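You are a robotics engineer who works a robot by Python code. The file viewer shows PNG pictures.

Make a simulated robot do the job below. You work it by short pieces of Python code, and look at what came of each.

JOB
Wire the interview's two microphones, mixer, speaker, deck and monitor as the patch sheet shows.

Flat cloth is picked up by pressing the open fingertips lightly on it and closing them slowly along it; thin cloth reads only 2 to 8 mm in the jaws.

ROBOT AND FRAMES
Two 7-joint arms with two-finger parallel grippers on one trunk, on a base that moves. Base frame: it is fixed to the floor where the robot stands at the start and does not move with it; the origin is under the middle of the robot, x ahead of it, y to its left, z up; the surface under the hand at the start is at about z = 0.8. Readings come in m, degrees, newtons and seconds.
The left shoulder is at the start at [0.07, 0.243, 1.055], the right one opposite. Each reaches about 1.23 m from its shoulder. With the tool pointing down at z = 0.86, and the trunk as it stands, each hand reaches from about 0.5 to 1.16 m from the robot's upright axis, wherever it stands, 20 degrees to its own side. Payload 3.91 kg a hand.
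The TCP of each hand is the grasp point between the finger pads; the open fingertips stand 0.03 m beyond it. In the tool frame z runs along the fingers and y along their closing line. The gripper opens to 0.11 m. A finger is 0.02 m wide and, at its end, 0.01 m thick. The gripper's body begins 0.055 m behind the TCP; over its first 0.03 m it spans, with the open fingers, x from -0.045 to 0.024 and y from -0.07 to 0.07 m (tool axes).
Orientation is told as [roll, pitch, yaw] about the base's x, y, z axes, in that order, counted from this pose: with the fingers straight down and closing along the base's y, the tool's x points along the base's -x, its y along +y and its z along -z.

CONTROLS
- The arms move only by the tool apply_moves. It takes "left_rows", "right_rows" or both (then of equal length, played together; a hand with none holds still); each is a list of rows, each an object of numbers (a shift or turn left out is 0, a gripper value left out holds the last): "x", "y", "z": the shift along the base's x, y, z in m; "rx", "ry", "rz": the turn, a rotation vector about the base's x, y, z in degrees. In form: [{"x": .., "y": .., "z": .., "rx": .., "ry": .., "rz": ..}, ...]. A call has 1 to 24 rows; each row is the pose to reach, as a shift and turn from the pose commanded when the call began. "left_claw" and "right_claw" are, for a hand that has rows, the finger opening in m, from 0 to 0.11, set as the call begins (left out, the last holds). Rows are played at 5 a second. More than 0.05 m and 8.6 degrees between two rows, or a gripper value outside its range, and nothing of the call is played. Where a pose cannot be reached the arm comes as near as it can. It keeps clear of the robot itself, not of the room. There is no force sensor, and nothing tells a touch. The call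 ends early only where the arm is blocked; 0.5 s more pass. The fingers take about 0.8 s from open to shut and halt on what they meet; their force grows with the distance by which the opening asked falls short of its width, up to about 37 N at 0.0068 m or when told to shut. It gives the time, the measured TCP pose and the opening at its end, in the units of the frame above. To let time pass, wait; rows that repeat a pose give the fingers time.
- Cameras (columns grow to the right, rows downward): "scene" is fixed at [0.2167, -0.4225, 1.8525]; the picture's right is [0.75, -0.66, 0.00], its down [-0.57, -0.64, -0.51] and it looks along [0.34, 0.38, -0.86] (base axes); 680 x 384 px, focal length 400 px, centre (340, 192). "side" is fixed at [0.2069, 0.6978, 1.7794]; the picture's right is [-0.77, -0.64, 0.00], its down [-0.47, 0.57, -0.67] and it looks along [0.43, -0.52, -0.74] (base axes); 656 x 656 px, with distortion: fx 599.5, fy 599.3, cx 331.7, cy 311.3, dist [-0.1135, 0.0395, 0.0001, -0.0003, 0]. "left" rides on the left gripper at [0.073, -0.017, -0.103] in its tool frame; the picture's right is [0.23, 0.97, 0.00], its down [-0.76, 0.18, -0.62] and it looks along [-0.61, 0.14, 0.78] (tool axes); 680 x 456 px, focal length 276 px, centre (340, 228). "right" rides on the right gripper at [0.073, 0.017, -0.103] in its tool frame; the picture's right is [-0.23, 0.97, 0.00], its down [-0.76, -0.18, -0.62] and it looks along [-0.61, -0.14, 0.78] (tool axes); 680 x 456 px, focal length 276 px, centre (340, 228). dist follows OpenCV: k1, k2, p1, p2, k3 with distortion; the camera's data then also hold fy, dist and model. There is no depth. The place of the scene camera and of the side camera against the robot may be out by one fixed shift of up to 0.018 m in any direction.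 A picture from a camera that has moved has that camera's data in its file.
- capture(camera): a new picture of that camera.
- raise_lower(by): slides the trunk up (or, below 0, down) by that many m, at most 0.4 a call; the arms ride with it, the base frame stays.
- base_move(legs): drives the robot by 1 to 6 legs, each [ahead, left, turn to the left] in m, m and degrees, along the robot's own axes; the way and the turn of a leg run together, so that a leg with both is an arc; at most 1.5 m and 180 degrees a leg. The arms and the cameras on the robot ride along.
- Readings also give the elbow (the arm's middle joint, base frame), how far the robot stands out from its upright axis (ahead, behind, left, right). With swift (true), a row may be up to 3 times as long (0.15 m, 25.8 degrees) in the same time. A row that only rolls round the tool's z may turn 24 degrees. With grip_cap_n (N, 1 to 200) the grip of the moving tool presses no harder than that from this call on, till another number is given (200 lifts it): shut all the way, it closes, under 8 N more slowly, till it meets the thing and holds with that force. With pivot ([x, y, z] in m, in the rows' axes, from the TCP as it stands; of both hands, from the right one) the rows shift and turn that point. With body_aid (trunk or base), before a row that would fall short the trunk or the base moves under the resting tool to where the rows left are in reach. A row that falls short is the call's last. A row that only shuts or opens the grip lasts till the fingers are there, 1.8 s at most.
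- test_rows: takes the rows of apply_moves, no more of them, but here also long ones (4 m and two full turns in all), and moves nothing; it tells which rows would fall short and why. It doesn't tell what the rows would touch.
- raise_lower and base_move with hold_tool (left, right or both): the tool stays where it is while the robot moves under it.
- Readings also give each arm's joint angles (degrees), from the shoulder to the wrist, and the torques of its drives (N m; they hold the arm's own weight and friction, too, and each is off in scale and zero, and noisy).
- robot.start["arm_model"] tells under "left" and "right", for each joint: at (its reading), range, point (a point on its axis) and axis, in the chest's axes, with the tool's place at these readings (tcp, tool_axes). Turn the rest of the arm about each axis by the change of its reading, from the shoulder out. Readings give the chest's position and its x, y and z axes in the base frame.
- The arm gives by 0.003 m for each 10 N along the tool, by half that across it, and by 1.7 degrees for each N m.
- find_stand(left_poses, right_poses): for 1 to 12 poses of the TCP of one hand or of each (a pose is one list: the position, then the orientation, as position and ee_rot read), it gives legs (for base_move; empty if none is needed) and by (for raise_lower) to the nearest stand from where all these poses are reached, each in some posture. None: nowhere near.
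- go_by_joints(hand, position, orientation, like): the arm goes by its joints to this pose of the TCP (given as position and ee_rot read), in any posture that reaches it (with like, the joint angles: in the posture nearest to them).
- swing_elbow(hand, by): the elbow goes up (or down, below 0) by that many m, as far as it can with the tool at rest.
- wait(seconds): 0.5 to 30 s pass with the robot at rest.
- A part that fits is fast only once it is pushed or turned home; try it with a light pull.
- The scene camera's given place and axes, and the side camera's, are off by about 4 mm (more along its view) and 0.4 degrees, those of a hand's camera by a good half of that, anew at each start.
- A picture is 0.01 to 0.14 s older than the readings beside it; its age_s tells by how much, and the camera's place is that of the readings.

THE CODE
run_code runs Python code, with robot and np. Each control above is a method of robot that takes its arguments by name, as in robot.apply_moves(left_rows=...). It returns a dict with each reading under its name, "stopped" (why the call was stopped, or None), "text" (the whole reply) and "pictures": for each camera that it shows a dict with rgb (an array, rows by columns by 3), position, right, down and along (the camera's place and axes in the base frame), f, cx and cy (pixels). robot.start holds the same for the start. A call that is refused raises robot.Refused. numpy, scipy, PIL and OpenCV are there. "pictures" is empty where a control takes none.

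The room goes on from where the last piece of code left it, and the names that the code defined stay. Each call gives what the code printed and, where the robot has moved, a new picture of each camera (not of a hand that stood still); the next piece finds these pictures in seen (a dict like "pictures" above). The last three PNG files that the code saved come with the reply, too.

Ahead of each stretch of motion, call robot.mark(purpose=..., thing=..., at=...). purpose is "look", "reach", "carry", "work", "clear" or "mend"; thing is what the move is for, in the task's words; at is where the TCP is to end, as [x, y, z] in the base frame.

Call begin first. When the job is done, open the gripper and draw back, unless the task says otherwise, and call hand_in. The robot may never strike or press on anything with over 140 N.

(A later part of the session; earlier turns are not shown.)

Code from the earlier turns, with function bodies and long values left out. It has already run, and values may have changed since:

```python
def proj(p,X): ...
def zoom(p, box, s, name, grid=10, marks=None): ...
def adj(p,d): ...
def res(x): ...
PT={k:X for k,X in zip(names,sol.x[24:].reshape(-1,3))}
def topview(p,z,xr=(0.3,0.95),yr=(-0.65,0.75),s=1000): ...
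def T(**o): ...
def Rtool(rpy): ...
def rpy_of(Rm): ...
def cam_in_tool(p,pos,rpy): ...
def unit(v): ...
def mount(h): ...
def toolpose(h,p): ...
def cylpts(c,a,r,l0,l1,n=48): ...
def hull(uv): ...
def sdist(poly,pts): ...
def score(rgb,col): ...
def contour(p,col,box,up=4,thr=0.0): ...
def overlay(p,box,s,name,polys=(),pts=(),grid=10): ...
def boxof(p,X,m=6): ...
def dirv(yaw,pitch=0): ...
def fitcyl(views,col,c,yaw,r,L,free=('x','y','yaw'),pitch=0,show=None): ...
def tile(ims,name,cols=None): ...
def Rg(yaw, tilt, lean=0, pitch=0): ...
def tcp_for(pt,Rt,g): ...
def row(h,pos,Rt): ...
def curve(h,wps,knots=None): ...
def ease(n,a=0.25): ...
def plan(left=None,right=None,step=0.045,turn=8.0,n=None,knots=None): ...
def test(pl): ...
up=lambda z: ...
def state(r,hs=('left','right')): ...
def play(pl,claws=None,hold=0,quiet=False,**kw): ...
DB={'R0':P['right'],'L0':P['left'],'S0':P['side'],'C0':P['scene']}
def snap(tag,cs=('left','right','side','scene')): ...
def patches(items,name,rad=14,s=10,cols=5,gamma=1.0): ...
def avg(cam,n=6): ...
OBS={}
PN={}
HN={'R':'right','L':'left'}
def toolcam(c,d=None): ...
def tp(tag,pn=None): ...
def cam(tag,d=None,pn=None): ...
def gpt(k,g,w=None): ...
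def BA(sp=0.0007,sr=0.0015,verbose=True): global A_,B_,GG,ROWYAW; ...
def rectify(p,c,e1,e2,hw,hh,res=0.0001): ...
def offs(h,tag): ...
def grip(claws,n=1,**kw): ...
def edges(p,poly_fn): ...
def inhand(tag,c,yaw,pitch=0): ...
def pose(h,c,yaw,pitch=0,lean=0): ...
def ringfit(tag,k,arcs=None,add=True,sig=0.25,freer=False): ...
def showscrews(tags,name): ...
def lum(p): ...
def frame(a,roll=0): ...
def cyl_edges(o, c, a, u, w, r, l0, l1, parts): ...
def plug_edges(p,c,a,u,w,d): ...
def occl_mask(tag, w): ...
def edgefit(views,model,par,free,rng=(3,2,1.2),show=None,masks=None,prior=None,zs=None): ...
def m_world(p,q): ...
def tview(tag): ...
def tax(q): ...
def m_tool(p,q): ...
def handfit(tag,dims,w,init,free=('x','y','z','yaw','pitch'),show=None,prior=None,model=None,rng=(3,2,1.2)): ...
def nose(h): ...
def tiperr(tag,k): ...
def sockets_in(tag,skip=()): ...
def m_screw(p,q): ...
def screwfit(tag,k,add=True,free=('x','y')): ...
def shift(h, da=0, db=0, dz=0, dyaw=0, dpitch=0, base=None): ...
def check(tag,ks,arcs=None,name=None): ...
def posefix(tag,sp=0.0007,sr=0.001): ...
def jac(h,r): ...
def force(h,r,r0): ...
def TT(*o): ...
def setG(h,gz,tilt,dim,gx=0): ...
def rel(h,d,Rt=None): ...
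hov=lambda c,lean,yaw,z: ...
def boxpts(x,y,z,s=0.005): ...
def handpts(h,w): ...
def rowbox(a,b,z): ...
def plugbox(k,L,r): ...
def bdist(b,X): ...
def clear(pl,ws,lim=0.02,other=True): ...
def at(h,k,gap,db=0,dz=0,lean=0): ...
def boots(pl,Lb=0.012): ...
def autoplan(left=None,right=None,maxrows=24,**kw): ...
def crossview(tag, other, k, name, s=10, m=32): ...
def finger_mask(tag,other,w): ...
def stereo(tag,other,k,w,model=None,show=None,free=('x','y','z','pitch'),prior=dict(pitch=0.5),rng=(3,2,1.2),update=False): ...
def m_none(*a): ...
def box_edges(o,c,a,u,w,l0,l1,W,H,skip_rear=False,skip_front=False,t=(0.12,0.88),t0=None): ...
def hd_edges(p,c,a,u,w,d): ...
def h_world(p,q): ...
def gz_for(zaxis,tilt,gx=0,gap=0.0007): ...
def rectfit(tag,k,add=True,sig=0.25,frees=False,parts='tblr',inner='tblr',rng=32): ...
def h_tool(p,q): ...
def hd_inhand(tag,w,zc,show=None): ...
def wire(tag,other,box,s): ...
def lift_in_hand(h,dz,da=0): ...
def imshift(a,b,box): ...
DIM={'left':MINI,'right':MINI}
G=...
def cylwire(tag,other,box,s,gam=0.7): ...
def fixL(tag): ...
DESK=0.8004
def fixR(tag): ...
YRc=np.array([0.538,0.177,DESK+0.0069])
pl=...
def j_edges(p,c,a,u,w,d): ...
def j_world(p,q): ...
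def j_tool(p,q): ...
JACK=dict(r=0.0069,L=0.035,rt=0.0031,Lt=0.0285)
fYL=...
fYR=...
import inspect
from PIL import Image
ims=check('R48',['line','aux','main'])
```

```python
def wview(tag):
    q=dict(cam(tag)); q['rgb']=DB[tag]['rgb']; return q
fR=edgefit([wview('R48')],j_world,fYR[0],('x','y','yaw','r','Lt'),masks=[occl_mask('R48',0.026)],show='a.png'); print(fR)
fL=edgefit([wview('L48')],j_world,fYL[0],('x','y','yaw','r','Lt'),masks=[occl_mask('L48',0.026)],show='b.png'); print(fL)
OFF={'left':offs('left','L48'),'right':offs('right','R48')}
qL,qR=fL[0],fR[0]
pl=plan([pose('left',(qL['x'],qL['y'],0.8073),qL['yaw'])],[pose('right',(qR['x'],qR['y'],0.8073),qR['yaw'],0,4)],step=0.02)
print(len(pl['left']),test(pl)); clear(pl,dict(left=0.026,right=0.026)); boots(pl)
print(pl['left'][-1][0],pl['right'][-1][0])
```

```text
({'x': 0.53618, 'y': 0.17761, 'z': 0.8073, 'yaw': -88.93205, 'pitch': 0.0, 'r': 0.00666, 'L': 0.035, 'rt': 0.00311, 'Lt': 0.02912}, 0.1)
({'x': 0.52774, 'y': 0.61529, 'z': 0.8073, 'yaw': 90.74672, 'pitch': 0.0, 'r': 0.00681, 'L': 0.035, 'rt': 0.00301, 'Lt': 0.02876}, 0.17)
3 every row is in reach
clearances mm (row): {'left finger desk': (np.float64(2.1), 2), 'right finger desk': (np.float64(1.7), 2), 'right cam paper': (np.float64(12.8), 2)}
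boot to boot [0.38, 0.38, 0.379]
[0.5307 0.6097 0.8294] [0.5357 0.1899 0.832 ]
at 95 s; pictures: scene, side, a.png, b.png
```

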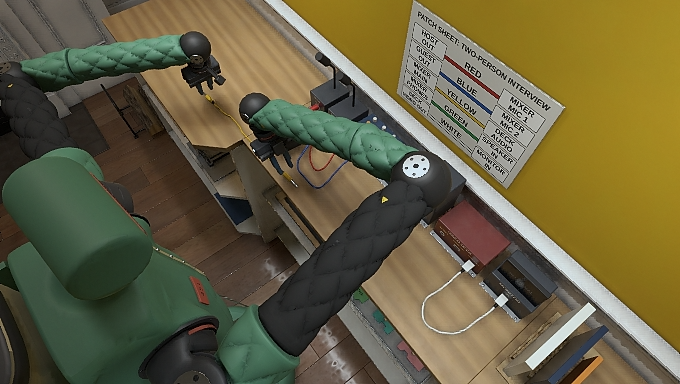

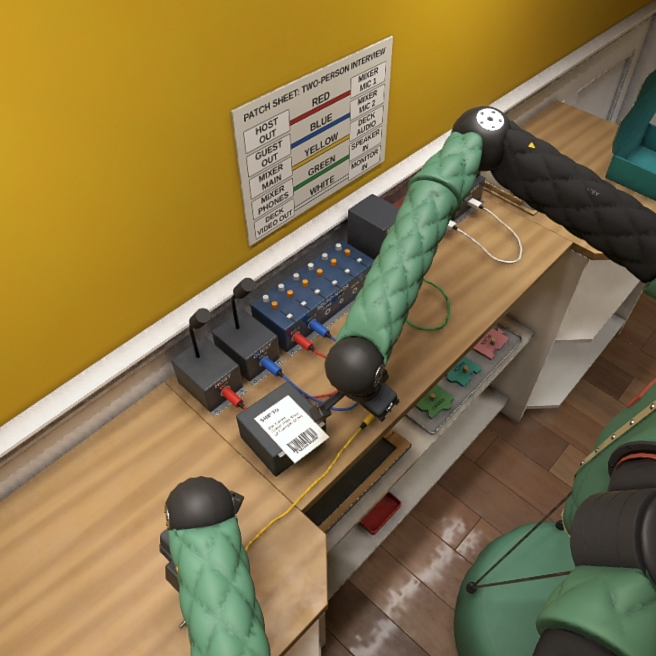

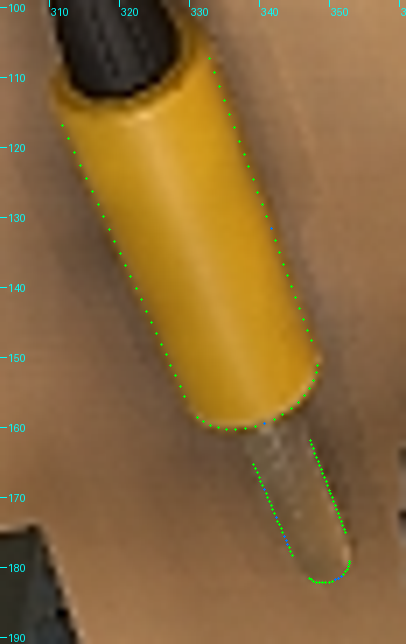

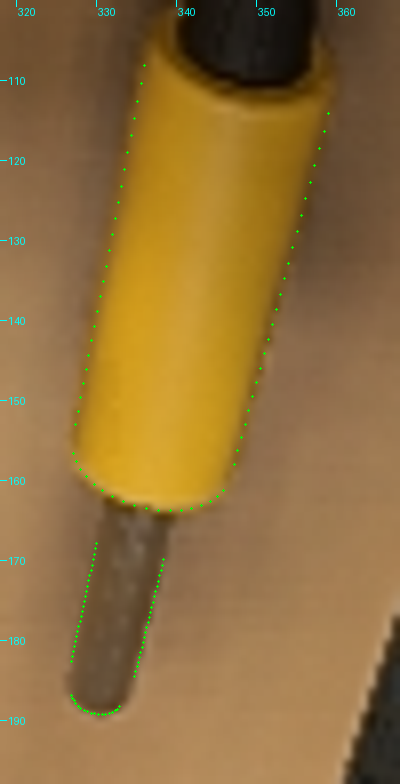

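```python
r=play(pl,dict(left=0.026,right=0.026))
snap(49)
for h,tag in(('left','L49'),('right','R49')):
    g,a=G[h]; ini=dict(x=g[0],y=g[1],z=g[2],yaw=0,pitch=np.degrees(np.arctan2(a[2],-a[0])))
    print(h,ini,handfit(tag,JACK,0.026,ini,free=('x','y','z','yaw'),show=f'{h}.png',model=j_tool))
    print(edgefit([wview(tag)],j_world,(qL if h=='left' else qR),('x','y','yaw'),masks=[occl_mask(tag,0.026)]))
```

```text
t 95.7 chest [0.0071, 0.0068, 1.0595] pics []
left: w=0.0263 elbow=[0.0786, 0.7835, 1.0447] j=[119.1, 93.4, -122.6, 124.7, 73.4, -96.1, 122.2] tq=[16.14, -19.53, 17.92, 4.49, -0.18, -0.14, -0.57]
right: w=0.026 elbow=[0.6015, -0.2197, 1.1693] j=[102.5, 1.4, -105.4, 109.3, -81.8, 92.2, 14.7] tq=[56.17, 2.45, 10.09, -2.36, -0.17, 0.51, 0.29]
left cam-tcp=[0.528  0.6089 0.8308] err(mm)=[-2.67 -0.81  1.39] rot err=[0.07 0.11 0.06]
right cam-tcp=[0.533  0.1896 0.8329] err(mm)=[-2.74 -0.22  0.89] rot err=[-0.3   0.26 -0.25]
left {'x': np.float64(0.0), 'y': np.float64(0.0), 'z': np.float64(0.025837387863676176), 'yaw': 0, 'pitch': np.float64(14.999999999999998)} ({'x': 0.00065, 'y': -5e-05, 'z': 0.02477, 'yaw': 0.12153, 'pitch': 15.0, 'r': 0.0069, 'L': 0.035, 'rt': 0.0031, 'Lt': 0.0285}, 0.14)
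({'x': 0.52802, 'y': 0.61396, 'z': 0.8073, 'yaw': 90.99592, 'pitch': 0.0, 'r': 0.00681, 'L': 0.035, 'rt': 0.00301, 'Lt': 0.02876}, 0.19)
right {'x': np.float64(-0.002), 'y': np.float64(0.0), 'z': np.float64(0.028371186608929358), 'yaw': 0, 'pitch': np.float64(20.0)} ({'x': -0.00119, 'y': 0.00041, 'z': 0.02715, 'yaw': 0.17203, 'pitch': 20.0, 'r': 0.0069, 'L': 0.035, 'rt': 0.0031, 'Lt': 0.0285}, 0.11)
({'x': 0.53526, 'y': 0.17777, 'z': 0.8073, 'yaw': -89.23275, 'pitch': 0.0, 'r': 0.00666, 'L': 0.035, 'rt': 0.00311, 'Lt': 0.02912}, 0.27)
at 96 s; pictures: scene, right, left, side, left.png, right.png
```

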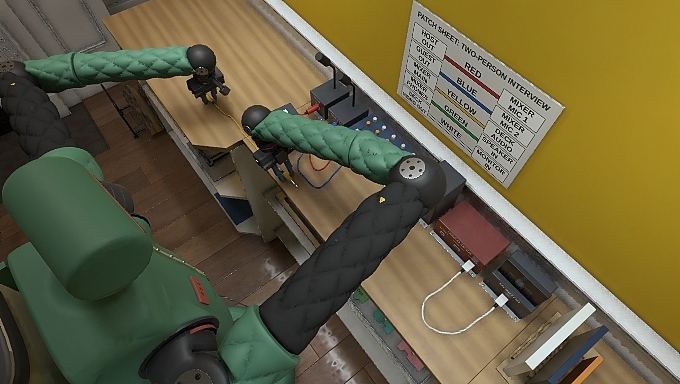

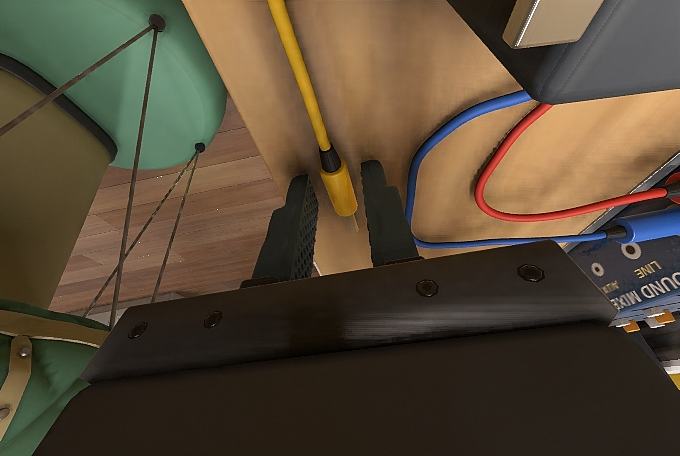

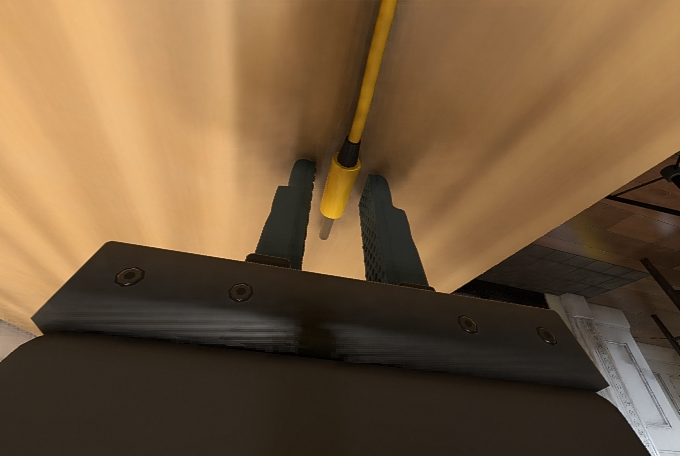

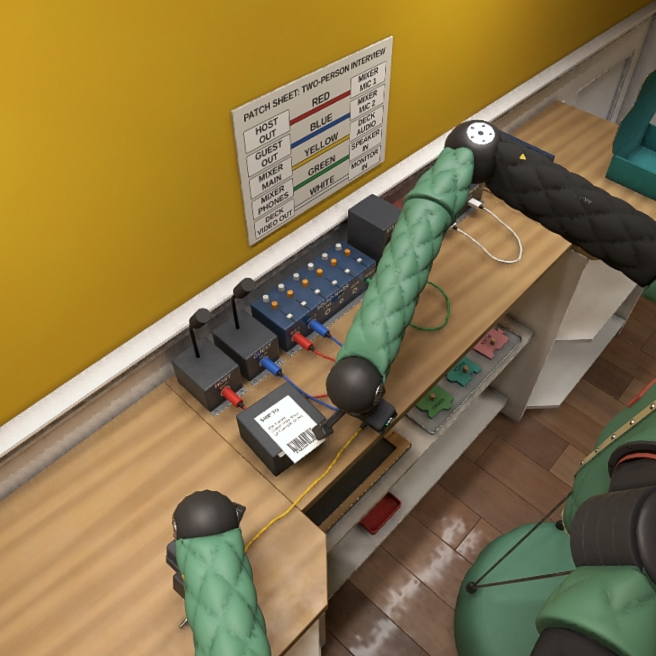

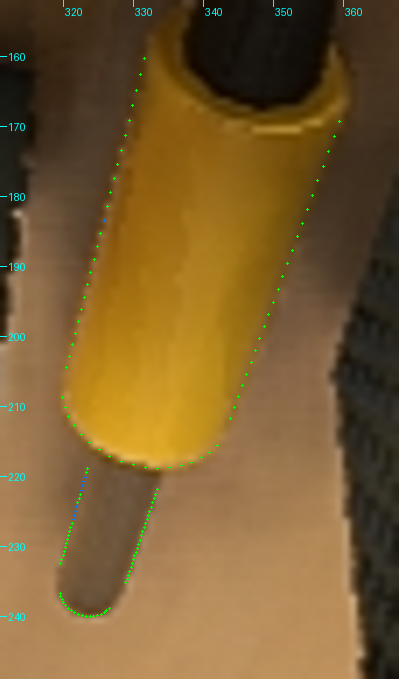

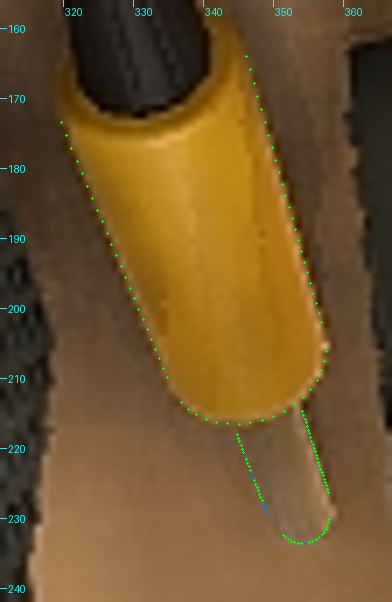

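```python
r=grip(dict(left=0,right=0))
snap(50)
HF={}
for h,tag in(('left','L50'),('right','R50')):
    g,a=G[h]; ini=dict(x=g[0],y=g[1],z=g[2],yaw=0,pitch=np.degrees(np.arctan2(a[2],-a[0])))
    HF[h]=handfit(tag,JACK,0.0125,ini,free=('x','y','z','yaw'),show=f'{h}.png',model=j_tool); print(h,HF[h])
    print(handfit(tag,JACK,0.0125,ini,free=('x','y','yaw'),model=j_tool))
```

```text
t 96.3 chest [0.0072, 0.0068, 1.0593] pics []
left: w=0.0126 elbow=[0.0786, 0.7835, 1.0447] j=[119.1, 93.4, -122.6, 124.6, 73.5, -96.1, 122.1] tq=[19.31, -19.31, 19.0, 4.48, -0.52, -0.48, -0.44]
right: w=0.0123 elbow=[0.6009, -0.2194, 1.1669] j=[102.4, 1.4, -105.4, 109.3, -81.9, 92.1, 14.7] tq=[57.26, 1.18, 10.13, -3.89, -0.11, 0.68, 0.57]
left cam-tcp=[0.5284 0.6091 0.8307] err(mm)=[-2.23 -0.67  1.33] rot err=[0.03 0.14 0.07]
right cam-tcp=[0.5343 0.1888 0.8326] err(mm)=[-1.44 -1.02  0.67] rot err=[-0.2   0.1  -0.09]
left ({'x': 0.00085, 'y': -8e-05, 'z': 0.02445, 'yaw': -0.10974, 'pitch': 15.0, 'r': 0.0069, 'L': 0.035, 'rt': 0.0031, 'Lt': 0.0285}, 0.11)
({'x': -0.00014, 'y': 0.00014, 'z': 0.02584, 'yaw': -0.14098, 'pitch': 15.0, 'r': 0.0069, 'L': 0.035, 'rt': 0.0031, 'Lt': 0.0285}, 0.1)
right ({'x': 0.03105, 'y': 0.00825, 'z': -0.01882, 'yaw': -0.26953, 'pitch': 20.0, 'r': 0.0069, 'L': 0.035, 'rt': 0.0031, 'Lt': 0.0285}, 0.16)
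({'x': -0.00214, 'y': -0.00016, 'z': 0.02837, 'yaw': 0.63233, 'pitch': 20.0, 'r': 0.0069, 'L': 0.035, 'rt': 0.0031, 'Lt': 0.0285}, 0.3)
at 96 s; pictures: scene, right, left, side, left.png, right.png
```

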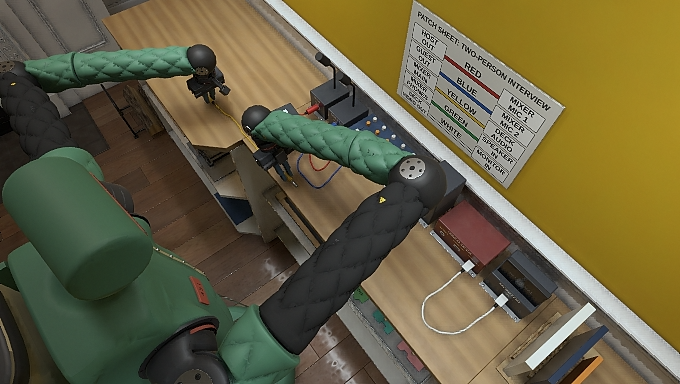

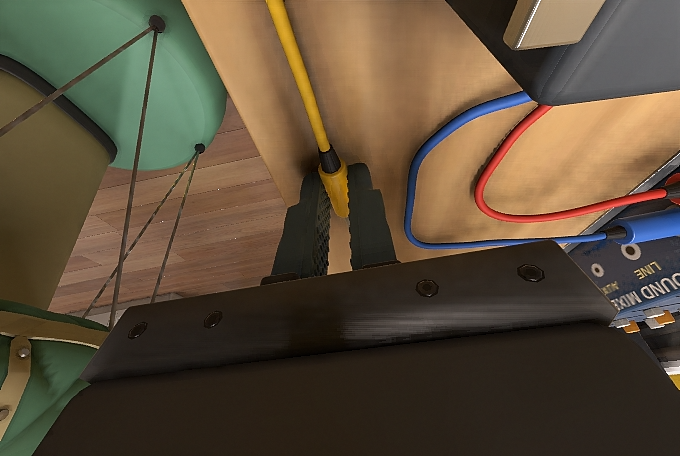

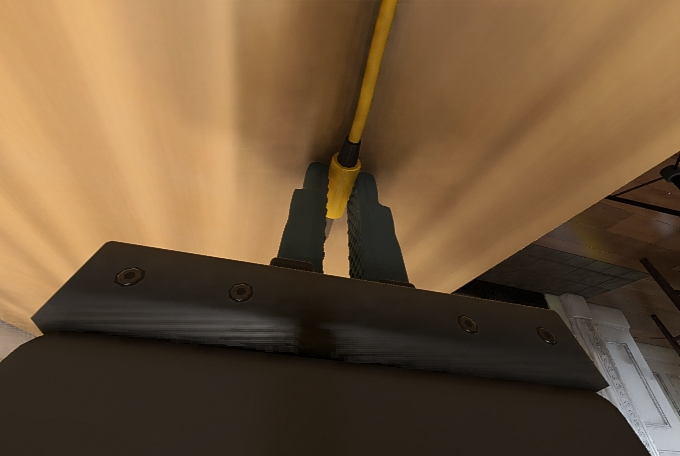

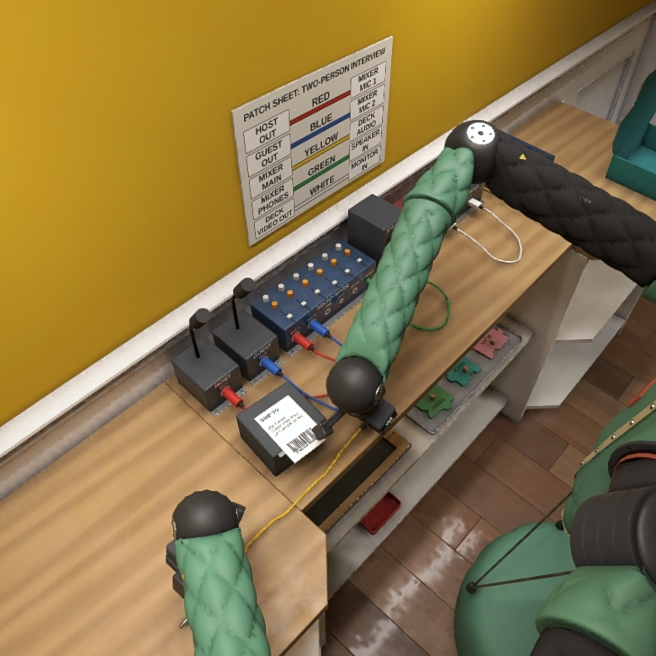

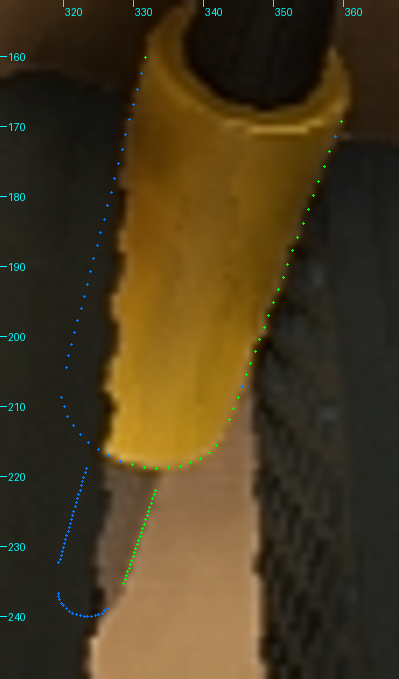

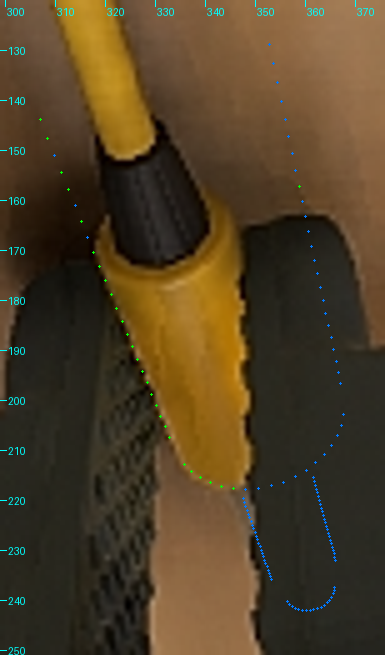

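```python
ims=[]
for tag in('R49','R50'):
    ims+=check(tag,['line','aux']); posefix(tag); print(offs('right',tag))
tile(ims,'a.png')
def ondesk(tag,w,tilt,zc=0.8073,show=None,dims=JACK,free=('x','y','yaw')):
    h=HN[tag[0]]; t,Rt=tp(tag); g,a=G[h]; ini=dict(x=g[0],y=g[1],z=g[2],yaw=0,pitch=tilt)
    for it in range(5):
        q,res=handfit(tag,dims,w,ini,free=free,model=j_tool,show=show if it==4 else None)
        c=np.array([q['x'],q['y'],q['z']]); cp=toolcam(tag[0])['position']; d=c-cp
        s=(zc-(t+Rt@c)[2])/(Rt@d)[2]; c=c+s*d; ini.update(x=c[0],y=c[1],z=c[2],yaw=q['yaw'])
    aw=Rt@tax(ini); print(tag,np.round(c*1e3,2),'yaw',q['yaw'],'res',res,'world pitch',np.degrees(np.arcsin(aw[2])).round(2)); return ini
iL49=ondesk('L49',0.026,15); iL=ondesk('L50',0.0125,15,show='b.png')
iR49=ondesk('R49',0.026,20); iR=ondesk('R50',0.0125,20,show='c.png')
for tag,ini in(('L49',iL49),('R49',iR49)):
    print(handfit(tag,JACK,0.026,ini,free=('x','y','yaw','r','Lt','rt'),model=j_tool))
    print(handfit(tag,JACK,0.026,ini,free=('x','y','yaw','r','pitch','rt'),model=j_tool))
```

```text
R49 pose fix [ 0.92  0.41  0.25 -0.18 -0.11  0.59] rms 0.4
[-0.0018  0.0002  0.0011]
R50 pose fix [ 0.1   0.22 -0.48  0.13  0.21  0.13] rms 0.11
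[-0.0013 -0.0008  0.0002]
L49 [ 1.32 -0.17 23.94] yaw 0.12629 res 0.13 world pitch 0.07
L50 [ 1.27 -0.17 23.88] yaw -0.09202 res 0.1 world pitch 0.03
R49 [-2.1   0.28 28.37] yaw 0.1697 res 0.12 world pitch 0.32
R50 [-1.66  0.12 27.18] yaw 0.57735 res 0.28 world pitch 0.23
({'x': 0.00125, 'y': -0.00015, 'z': 0.02394, 'yaw': 0.2253, 'pitch': 15.0, 'r': 0.00686, 'L': 0.035, 'rt': 0.00298, 'Lt': 0.02854}, 0.14)
({'x': 0.00128, 'y': -0.00015, 'z': 0.02394, 'yaw': 0.2099, 'pitch': 14.9214, 'r': 0.00686, 'L': 0.035, 'rt': 0.00297, 'Lt': 0.0285}, 0.12)
({'x': -0.00199, 'y': 0.00027, 'z': 0.02837, 'yaw': 0.34823, 'pitch': 20.0, 'r': 0.00697, 'L': 0.035, 'rt': 0.00296, 'Lt': 0.02884}, 0.1)
({'x': -0.00189, 'y': 0.00026, 'z': 0.02837, 'yaw': 0.4393, 'pitch': 19.59686, 'r': 0.00697, 'L': 0.035, 'rt': 0.00294, 'Lt': 0.0285}, 0.11)
at 96 s; pictures: a.png, b.png, c.png
```

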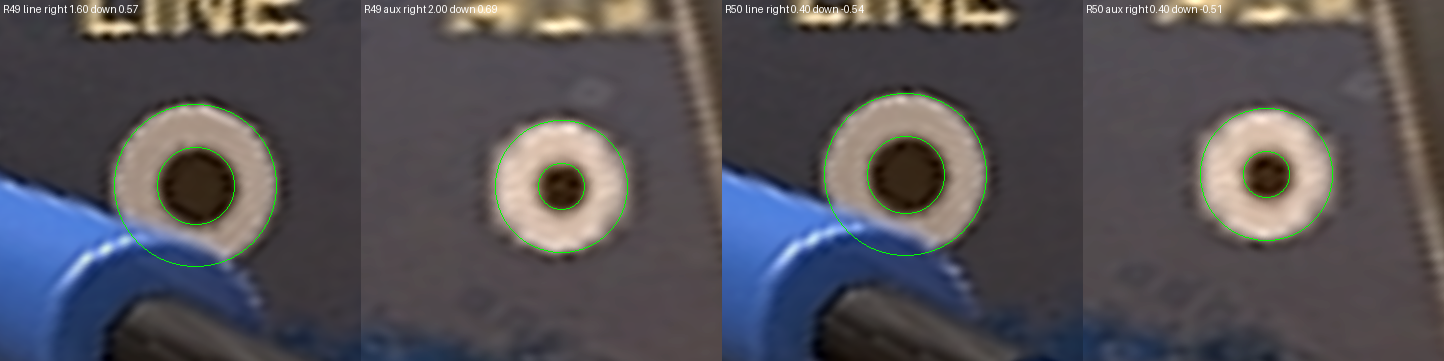

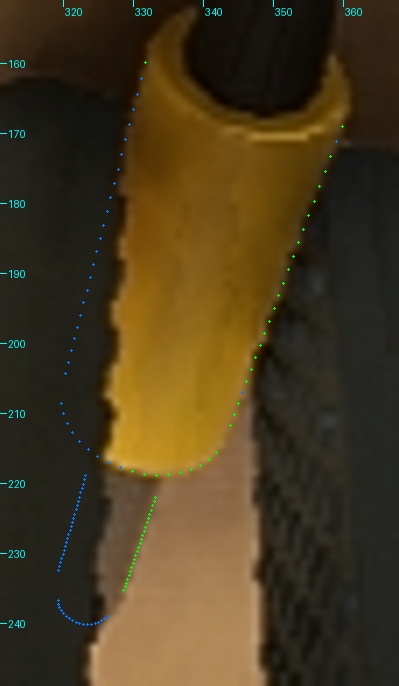

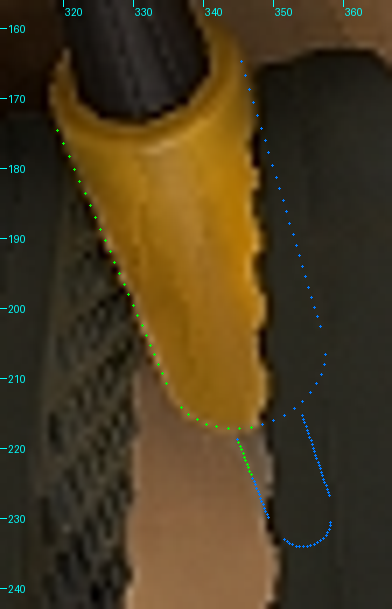

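```python
G['left']=(np.array([0.0012,-0.0001,0.0240]),tax(dict(pitch=15,yaw=0)))
G['right']=(np.array([-0.0018,0.0,0.0276]),tax(dict(pitch=19.8,yaw=0.2)))
OFF={'left':np.array([-0.0022,-0.001,0.002]),'right':np.array([-0.001,-0.0002,0.001])}
WL=[pose('left',(0.524,0.585,0.868),88),pose('left',(0.515,0.41,0.945),62),pose('left',(0.555,0.165,0.955),28),pose('left',(0.645,-0.025,0.89),1),at('left','main',0.024,dz=0.008),at('left','main',0.006)]
WR=[pose('right',(0.530,0.168,0.868),-86,0,4),pose('right',(0.515,0.02,0.945),-62,0,5),pose('right',(0.545,-0.165,0.955),-32,0,7),pose('right',(0.632,-0.258,0.89),-7,0,9),at('right','audio',0.024,dz=0.008,lean=10),at('right','audio',0.006,lean=10)]
pl=autoplan(WL,WR,step=0.049,turn=8.4)
print(len(pl['left']),test(pl)); clear(pl,dict(left=0.0125,right=0.0125),lim=0.035); boots(pl)
for a,b in zip(pl['left'],pl['right']): print(np.round(a[0],3),np.round(b[0],3))
```

```text
23 every row is in reach
clearances mm (row): {'left finger desk': (np.float64(10.5), 0), 'right finger desk': (np.float64(11.2), 0), 'right body printer': (np.float64(29.7), 0), 'right cam printer': (np.float64(33.6), 0), 'right cam paper': (np.float64(21.9), 0), 'left finger p_phones': (np.float64(21.6), 22)}
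boot to boot [0.374, 0.37, 0.364, 0.355, 0.348, 0.344, 0.342, 0.34, 0.334, 0.33, 0.325, 0.318, 0.31, 0.299, 0.285, 0.269, 0.253, 0.239, 0.23, 0.224, 0.222, 0.222, 0.222]
[0.53  0.607 0.839] [0.535 0.19  0.841]
[0.529 0.601 0.855] [0.533 0.188 0.858]
[0.527 0.59  0.877] [0.53  0.183 0.88 ]
[0.525 0.572 0.898] [0.527 0.174 0.901]
[0.522 0.542 0.92 ] [0.522 0.152 0.923]
[0.519 0.501 0.941] [0.516 0.115 0.944]
[0.516 0.457 0.957] [0.511 0.074 0.96 ]
[0.515 0.413 0.966] [0.509 0.034 0.969]
[0.516 0.371 0.969] [ 0.51  -0.001  0.972]
[0.52  0.328 0.972] [ 0.512 -0.037  0.974]
[0.527 0.284 0.974] [ 0.517 -0.073  0.977]
[0.535 0.24  0.975] [ 0.522 -0.108  0.978]
[0.545 0.197 0.976] [ 0.529 -0.139  0.979]
[0.555 0.156 0.976] [ 0.536 -0.166  0.979]
[0.567 0.113 0.972] [ 0.548 -0.191  0.974]
[0.584 0.069 0.961] [ 0.564 -0.216  0.964]
[0.603 0.027 0.946] [ 0.583 -0.237  0.949]
[ 0.624 -0.006  0.928] [ 0.604 -0.253  0.931]
[ 0.644 -0.025  0.91 ] [ 0.623 -0.261  0.913]
[ 0.66  -0.035  0.885] [ 0.639 -0.264  0.887]
[ 0.676 -0.04   0.865] [ 0.654 -0.265  0.867]
[ 0.689 -0.041  0.857] [ 0.667 -0.266  0.859]
[ 0.698 -0.042  0.854] [ 0.676 -0.267  0.856]
at 96 s; pictures: scene, side
```

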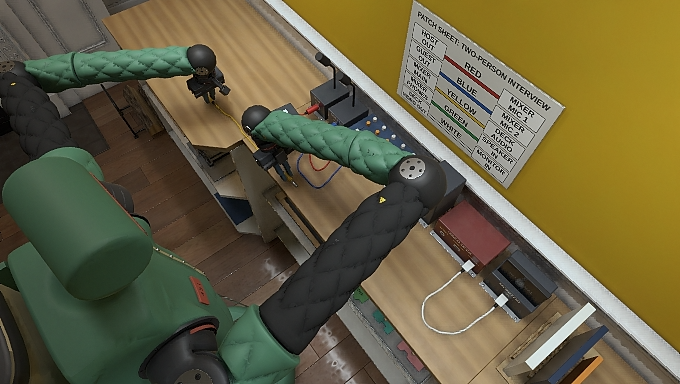

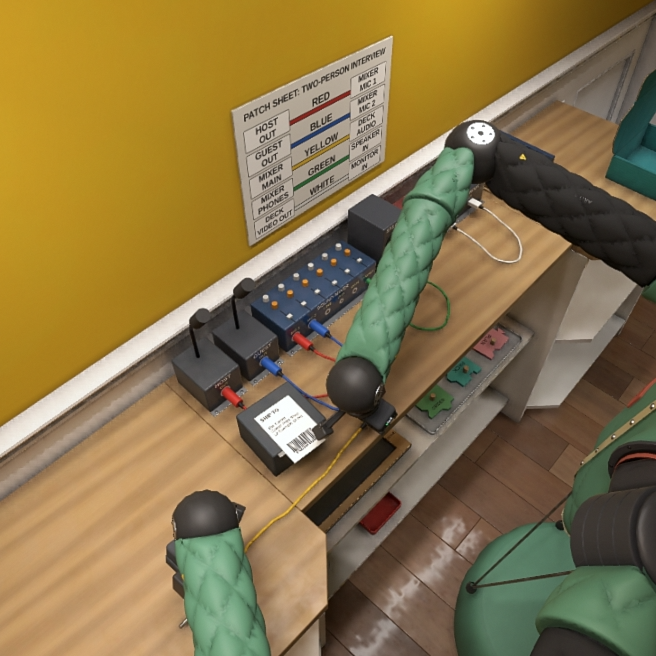

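```python
clear({'left':[at('left','main',-0.0285)],'right':[at('right','audio',-0.0285,lean=10)]},dict(left=0.028,right=0.028),lim=0.03)
robot.mark(purpose='carry',thing='yellow cable, to MIXER MAIN and DECK AUDIO',at=[float(x) for x in pl['left'][-1][0]])
r=play(pl); r0=r
snap(51)
print(sockets_in('L51')); print(sockets_in('R51'))
```

```text
clearances mm (row): {'left finger mixer': (np.float64(6.4), 0), 'left finger desk': (np.float64(25.4), 0), 'left finger p_phones': (np.float64(13.6), 0), 'right finger speaker': (np.float64(26.5), 0), 'right finger deck': (np.float64(10.1), 0), 'right finger desk': (np.float64(23.7), 0), 'right body speaker': (np.float64(9.3), 0)}
t 102.1 chest [0.01, -0.0016, 1.0633] pics []
left: w=0.0126 elbow=[0.5624, 0.4393, 1.1812] j=[104.7, 24.9, -108.4, 113.6, 81.7, -72.3, 86.7] tq=[47.32, -2.31, 17.9, -0.79, -0.36, -0.26, -0.51]
right: w=0.0123 elbow=[0.335, -0.7107, 1.0986] j=[98.9, 64.1, -103.3, 127.1, -106.0, 67.1, -108.0] tq=[39.4, -5.27, 9.78, -0.62, -0.29, 0.32, 0.29]
left cam-tcp=[ 0.6947 -0.0423  0.8558] err(mm)=[-3.01 -0.58  2.18] rot err=[0.26 0.12 0.36]
right cam-tcp=[ 0.6763 -0.2655  0.8569] err(mm)=[0.26 1.44 0.81] rot err=[-0.04  0.04 -0.07]
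[('guest', array([647., 299.])), ('mic1', array([554., 283.])), ('mic2', array([498., 273.])), ('line', array([439., 263.])), ('aux', array([382., 253.])), ('main', array([320., 242.])), ('phones', array([254., 231.])), ('speaker', array([104., 205.]))]
[('phones', array([606., 150.])), ('speaker', array([478., 193.])), ('audio', array([353., 236.]))]
at 102 s; pictures: scene, right, left, side
```

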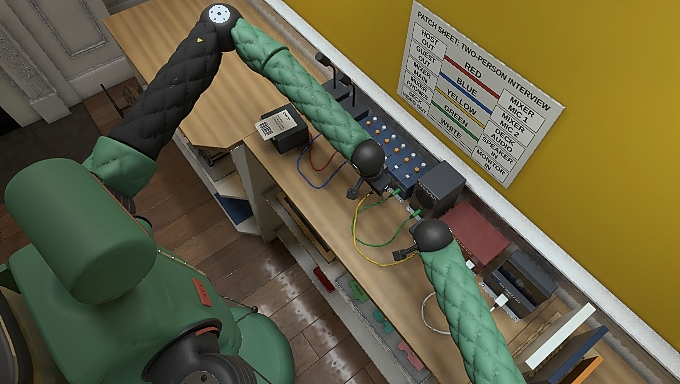

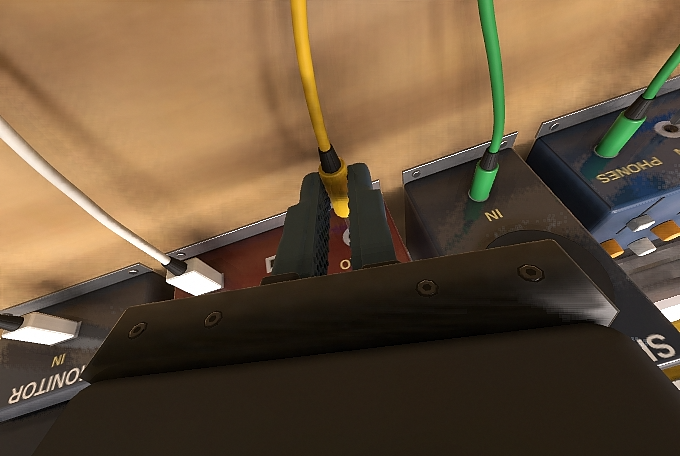

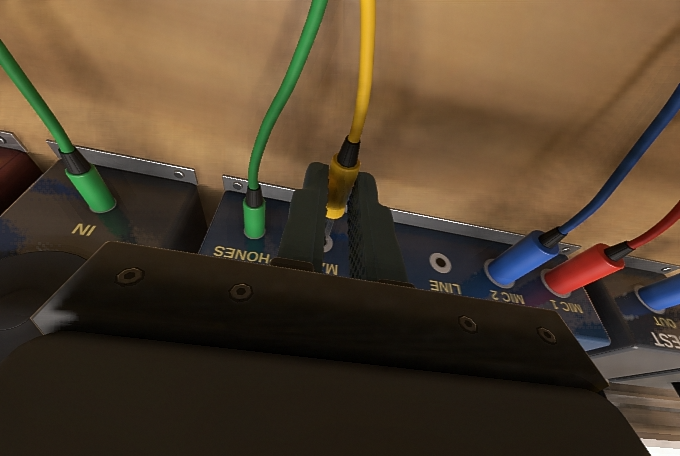

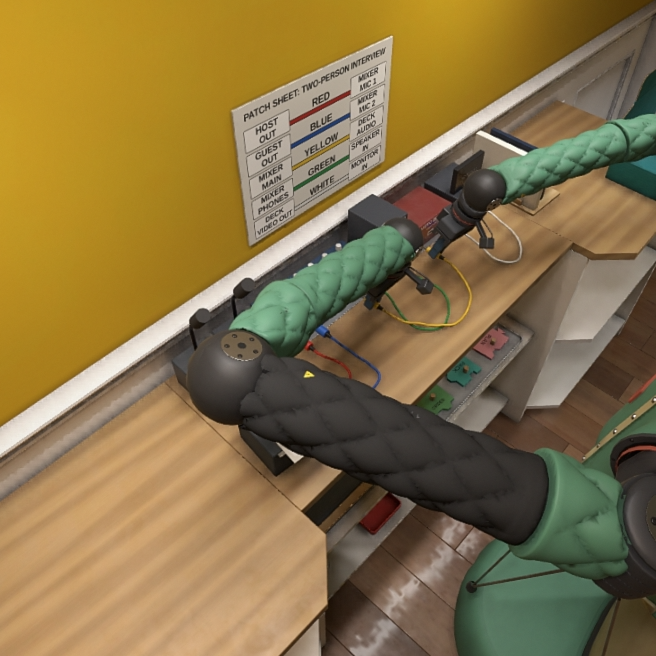

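```python
print(list(PT))
zoom(DB['L51'],(300,150,380,280),8,'a.png'); zoom(DB['R51'],(300,140,400,280),8,'b.png')
tiperr('L51','main'); tiperr('R51','audio')
for h,tag in(('left','L51'),('right','R51')):
    g,a=G[h]; ini=dict(x=g[0],y=g[1],z=g[2],yaw=0,pitch=np.degrees(np.arctan2(a[2],-a[0])))
    print(handfit(tag,JACK,0.0125,ini,free=('x','y','yaw'),model=j_tool))
```

```text
['host', 'guest', 'mic1', 'mic2', 'line', 'aux', 'main', 'phones', 'speaker', 'audio', 'vin', 'vout', 'monitor', 'screw1', 'screw2', 'screw3', 'screw4', 'screw5', 'screw6', 'screw7', 'screw8', 'screw9', 'screw10', 'screwH1', 'screwH2']
L51 main: tip along -6.89 left 0.79 up 0.06 mm; axis yaw 0.36 pitch -0.13
R51 audio: tip along -4.86 left 1.79 up -0.20 mm; axis yaw 0.13 pitch 0.00
({'x': 0.00119, 'y': -0.0001, 'z': 0.024, 'yaw': 0.6583, 'pitch': 15.0, 'r': 0.0069, 'L': 0.035, 'rt': 0.0031, 'Lt': 0.0285}, 0.17)
({'x': -0.00218, 'y': -3e-05, 'z': 0.0276, 'yaw': -0.1063, 'pitch': 19.8, 'r': 0.0069, 'L': 0.035, 'rt': 0.0031, 'Lt': 0.0285}, 0.14)
at 102 s; pictures: a.png, b.png
```

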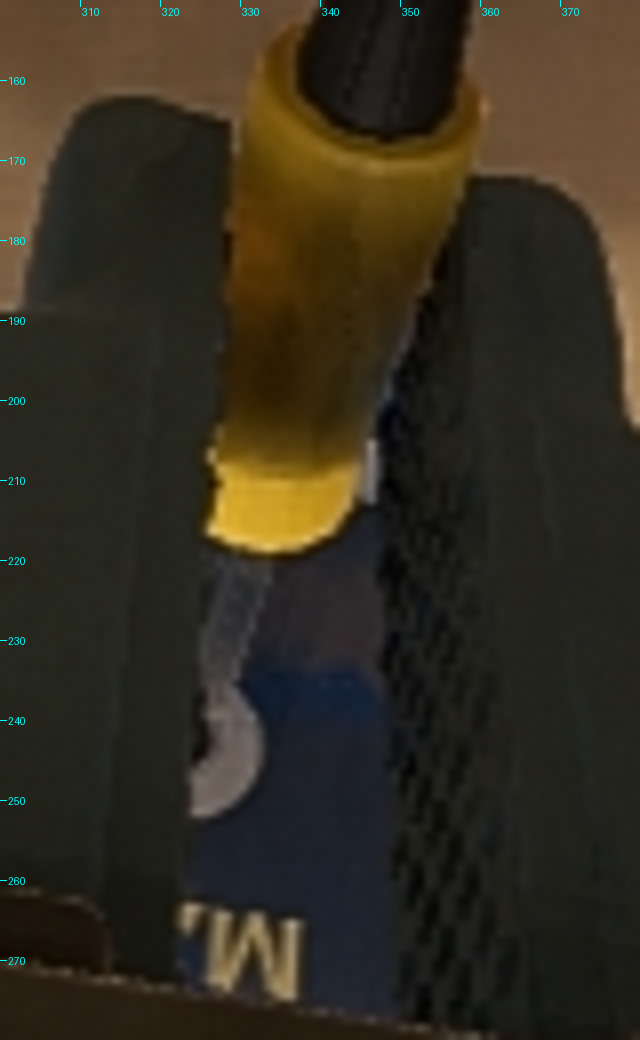

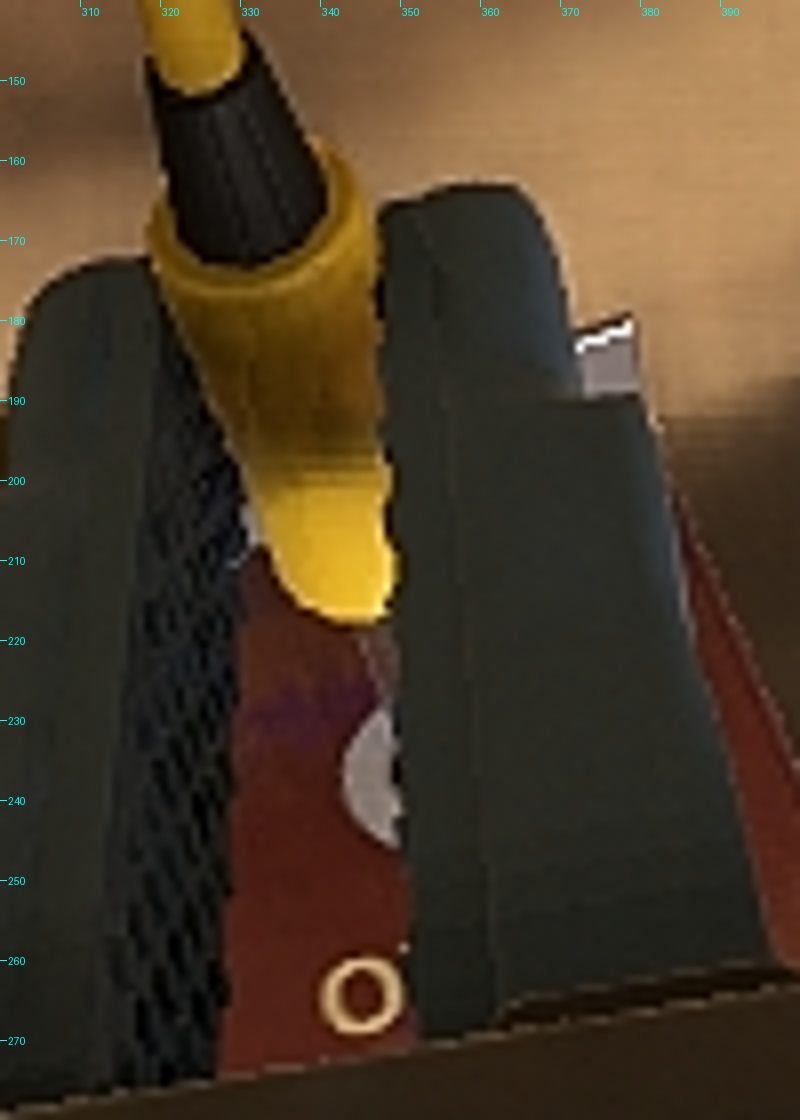

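```python
ims=check('L51',['line'],{'main':[(100,215)]})+check('R51',[],{'audio':[(-35,40)]})
tile(ims,'a.png')
showscrews(['L51','R51'],'b.png')
print([ (k,v) for k,v in OBS.items() if k[0] in('L51','R51')])
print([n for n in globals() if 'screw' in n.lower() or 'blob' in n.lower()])
print({k:np.round(PT[k],4) for k in PT if k.startswith('screw')})
print([k for k in OBS if k[1]=='audio'])
```

```text
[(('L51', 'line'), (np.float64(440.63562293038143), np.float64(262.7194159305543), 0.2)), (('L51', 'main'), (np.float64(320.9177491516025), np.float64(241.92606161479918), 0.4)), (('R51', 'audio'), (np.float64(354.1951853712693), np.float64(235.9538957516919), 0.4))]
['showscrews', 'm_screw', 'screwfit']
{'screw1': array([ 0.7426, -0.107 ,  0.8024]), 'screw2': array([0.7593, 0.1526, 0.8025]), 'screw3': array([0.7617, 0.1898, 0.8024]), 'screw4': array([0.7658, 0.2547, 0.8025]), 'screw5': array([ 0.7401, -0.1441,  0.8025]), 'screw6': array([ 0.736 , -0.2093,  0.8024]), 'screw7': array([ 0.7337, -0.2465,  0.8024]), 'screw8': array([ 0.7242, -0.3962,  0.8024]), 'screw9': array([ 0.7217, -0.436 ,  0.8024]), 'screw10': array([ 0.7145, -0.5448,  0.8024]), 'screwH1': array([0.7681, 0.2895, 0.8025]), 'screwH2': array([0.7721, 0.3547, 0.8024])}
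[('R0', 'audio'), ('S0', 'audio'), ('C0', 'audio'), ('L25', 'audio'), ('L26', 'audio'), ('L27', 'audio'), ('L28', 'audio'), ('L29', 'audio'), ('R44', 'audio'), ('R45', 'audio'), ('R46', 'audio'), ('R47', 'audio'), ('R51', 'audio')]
at 102 s; pictures: a.png, b.png
```

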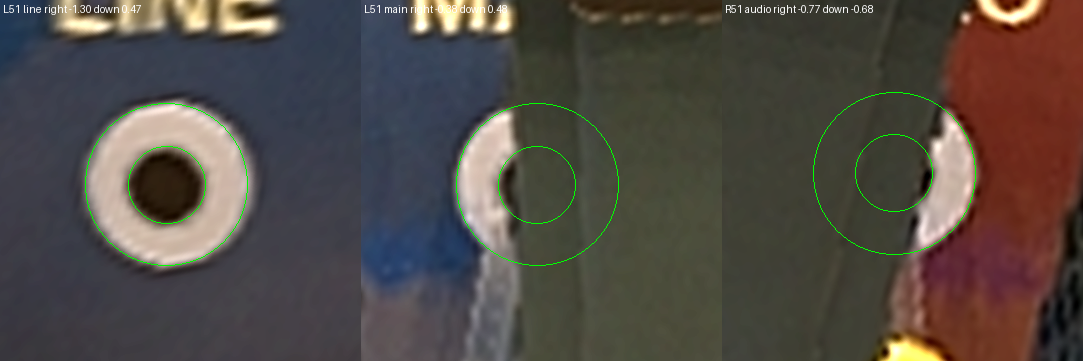

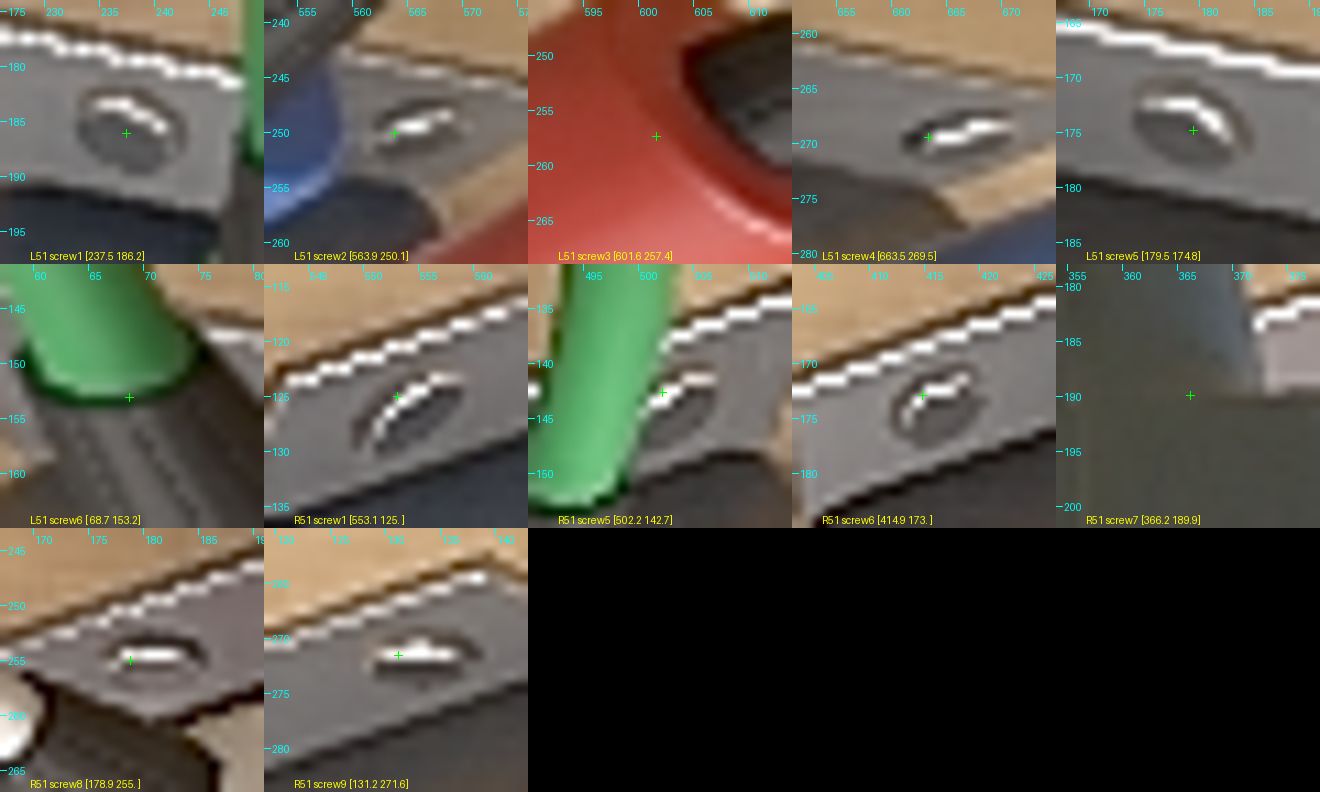

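```python
for t,k,u,v in [('L51','screw1',237.9,185.9),('L51','screw2',566.3,249.5),('L51','screw4',666.2,269.1),('L51','screw5',179.4,174.6),('R51','screw1',554.3,126.1),('R51','screw6',416.4,173.9),('R51','screw8',181.2,255.0),('R51','screw9',133.6,271.8)]:
    OBS[(t,k)]=(u,v,0.4)
posefix('L51'); posefix('R51')
eL=tiperr('L51','main'); eR=tiperr('R51','audio')
for t in('L51','R51'):
    for (tt,k),v in OBS.items():
        if tt==t: print(t,k,np.round(np.array(v[:2])-proj(cam(t),PT[k]),2))
print(offs('left','L51'),offs('right','R51'))
```

```text
L51 pose fix [ 1.13 -0.43 -0.44  0.27 -0.03 -1.3 ] rms 0.46
R51 pose fix [-1.09 -0.87 -0.17 -0.75  0.17 -0.12] rms 0.45
L51 main: tip along -5.74 left 0.38 up -0.39 mm; axis yaw 0.29 pitch -0.13
R51 audio: tip along -5.89 left 0.83 up -0.38 mm; axis yaw 0.13 pitch -0.01
L51 line [ 0.02 -0.05]
L51 main [-0.22 -0.23]
L51 screw1 [0.05 0.25]
L51 screw2 [ 0.3  -0.19]
L51 screw4 [ 0.07 -0.  ]
L51 screw5 [-0.09  0.3 ]
R51 audio [-0.32 -0.04]
R51 screw1 [0.16 0.11]
R51 screw6 [0.12 0.22]
R51 screw8 [ 0.2  -0.27]
R51 screw9 [0.08 0.03]
[-0.0019 -0.001   0.0017] [-0.0008  0.0006  0.0006]
at 102 s; pictures: none, as the robot has not moved
```

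```python
La=shift('left',0.002,-0.0003,0.0002); Ra=shift('right',0.002,-0.0008,0.0002)
pl={'left':[La]+[shift('left',d,base=La) for d in(0.005,0.0085)],'right':[Ra]+[shift('right',d,base=Ra) for d in(0.005,0.0085)]}
robot.mark(purpose='work',thing='yellow plugs, into MIXER MAIN and DECK AUDIO',at=[float(x) for x in shift('left',0.032,base=La)[0]])
r=play(pl)
print(force('left',r,r0),force('right',r,r0))
snap(52)
ims=check('L52',['line']); posefix('L52')
tiperr('L52','main'); tiperr('R52','audio')
tile([zoom(DB['L52'],(300,150,380,280),6,'tmp.jpg'),zoom(DB['R52'],(300,150,380,280),6,'tmp.jpg')],'a.png')
showscrews(['L52','R52'],'b.png')
```

```text
t 103.1 chest [0.009, -0.0027, 1.0621] pics []
left: w=0.0126 elbow=[0.5632, 0.4354, 1.1829] j=[105.2, 24.6, -108.9, 112.3, 82.3, -71.6, 85.4] tq=[46.57, 0.76, 17.26, -1.13, -0.74, -0.41, -0.22]
right: w=0.0123 elbow=[0.3401, -0.7121, 1.1] j=[100.0, 63.4, -104.4, 125.7, -105.2, 66.5, -108.7] tq=[43.1, -5.0, 9.56, 0.38, -0.31, 0.42, 0.31]
[ 1.8  1.5 -1.1] [-2.2 -1.1  4.3]
left cam-tcp=[ 0.7056 -0.0421  0.8576] err(mm)=[-2.55  0.55  3.86] rot err=[ 0.11 -0.    0.11]
right cam-tcp=[ 0.6853 -0.2682  0.8569] err(mm)=[-1.16  0.21  0.62] rot err=[-0.09  0.09 -0.19]
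L52 pose fix [ 0.24 -1.93 -0.79 -0.18  0.06 -0.16] rms 0.25
L52 main: tip along 4.41 left -0.55 up 1.26 mm; axis yaw 0.10 pitch -0.01
R52 audio: tip along 4.29 left -0.47 up -0.24 mm; axis yaw 0.01 pitch -0.05
at 103 s; pictures: scene, right, left, side, a.png, b.png
```

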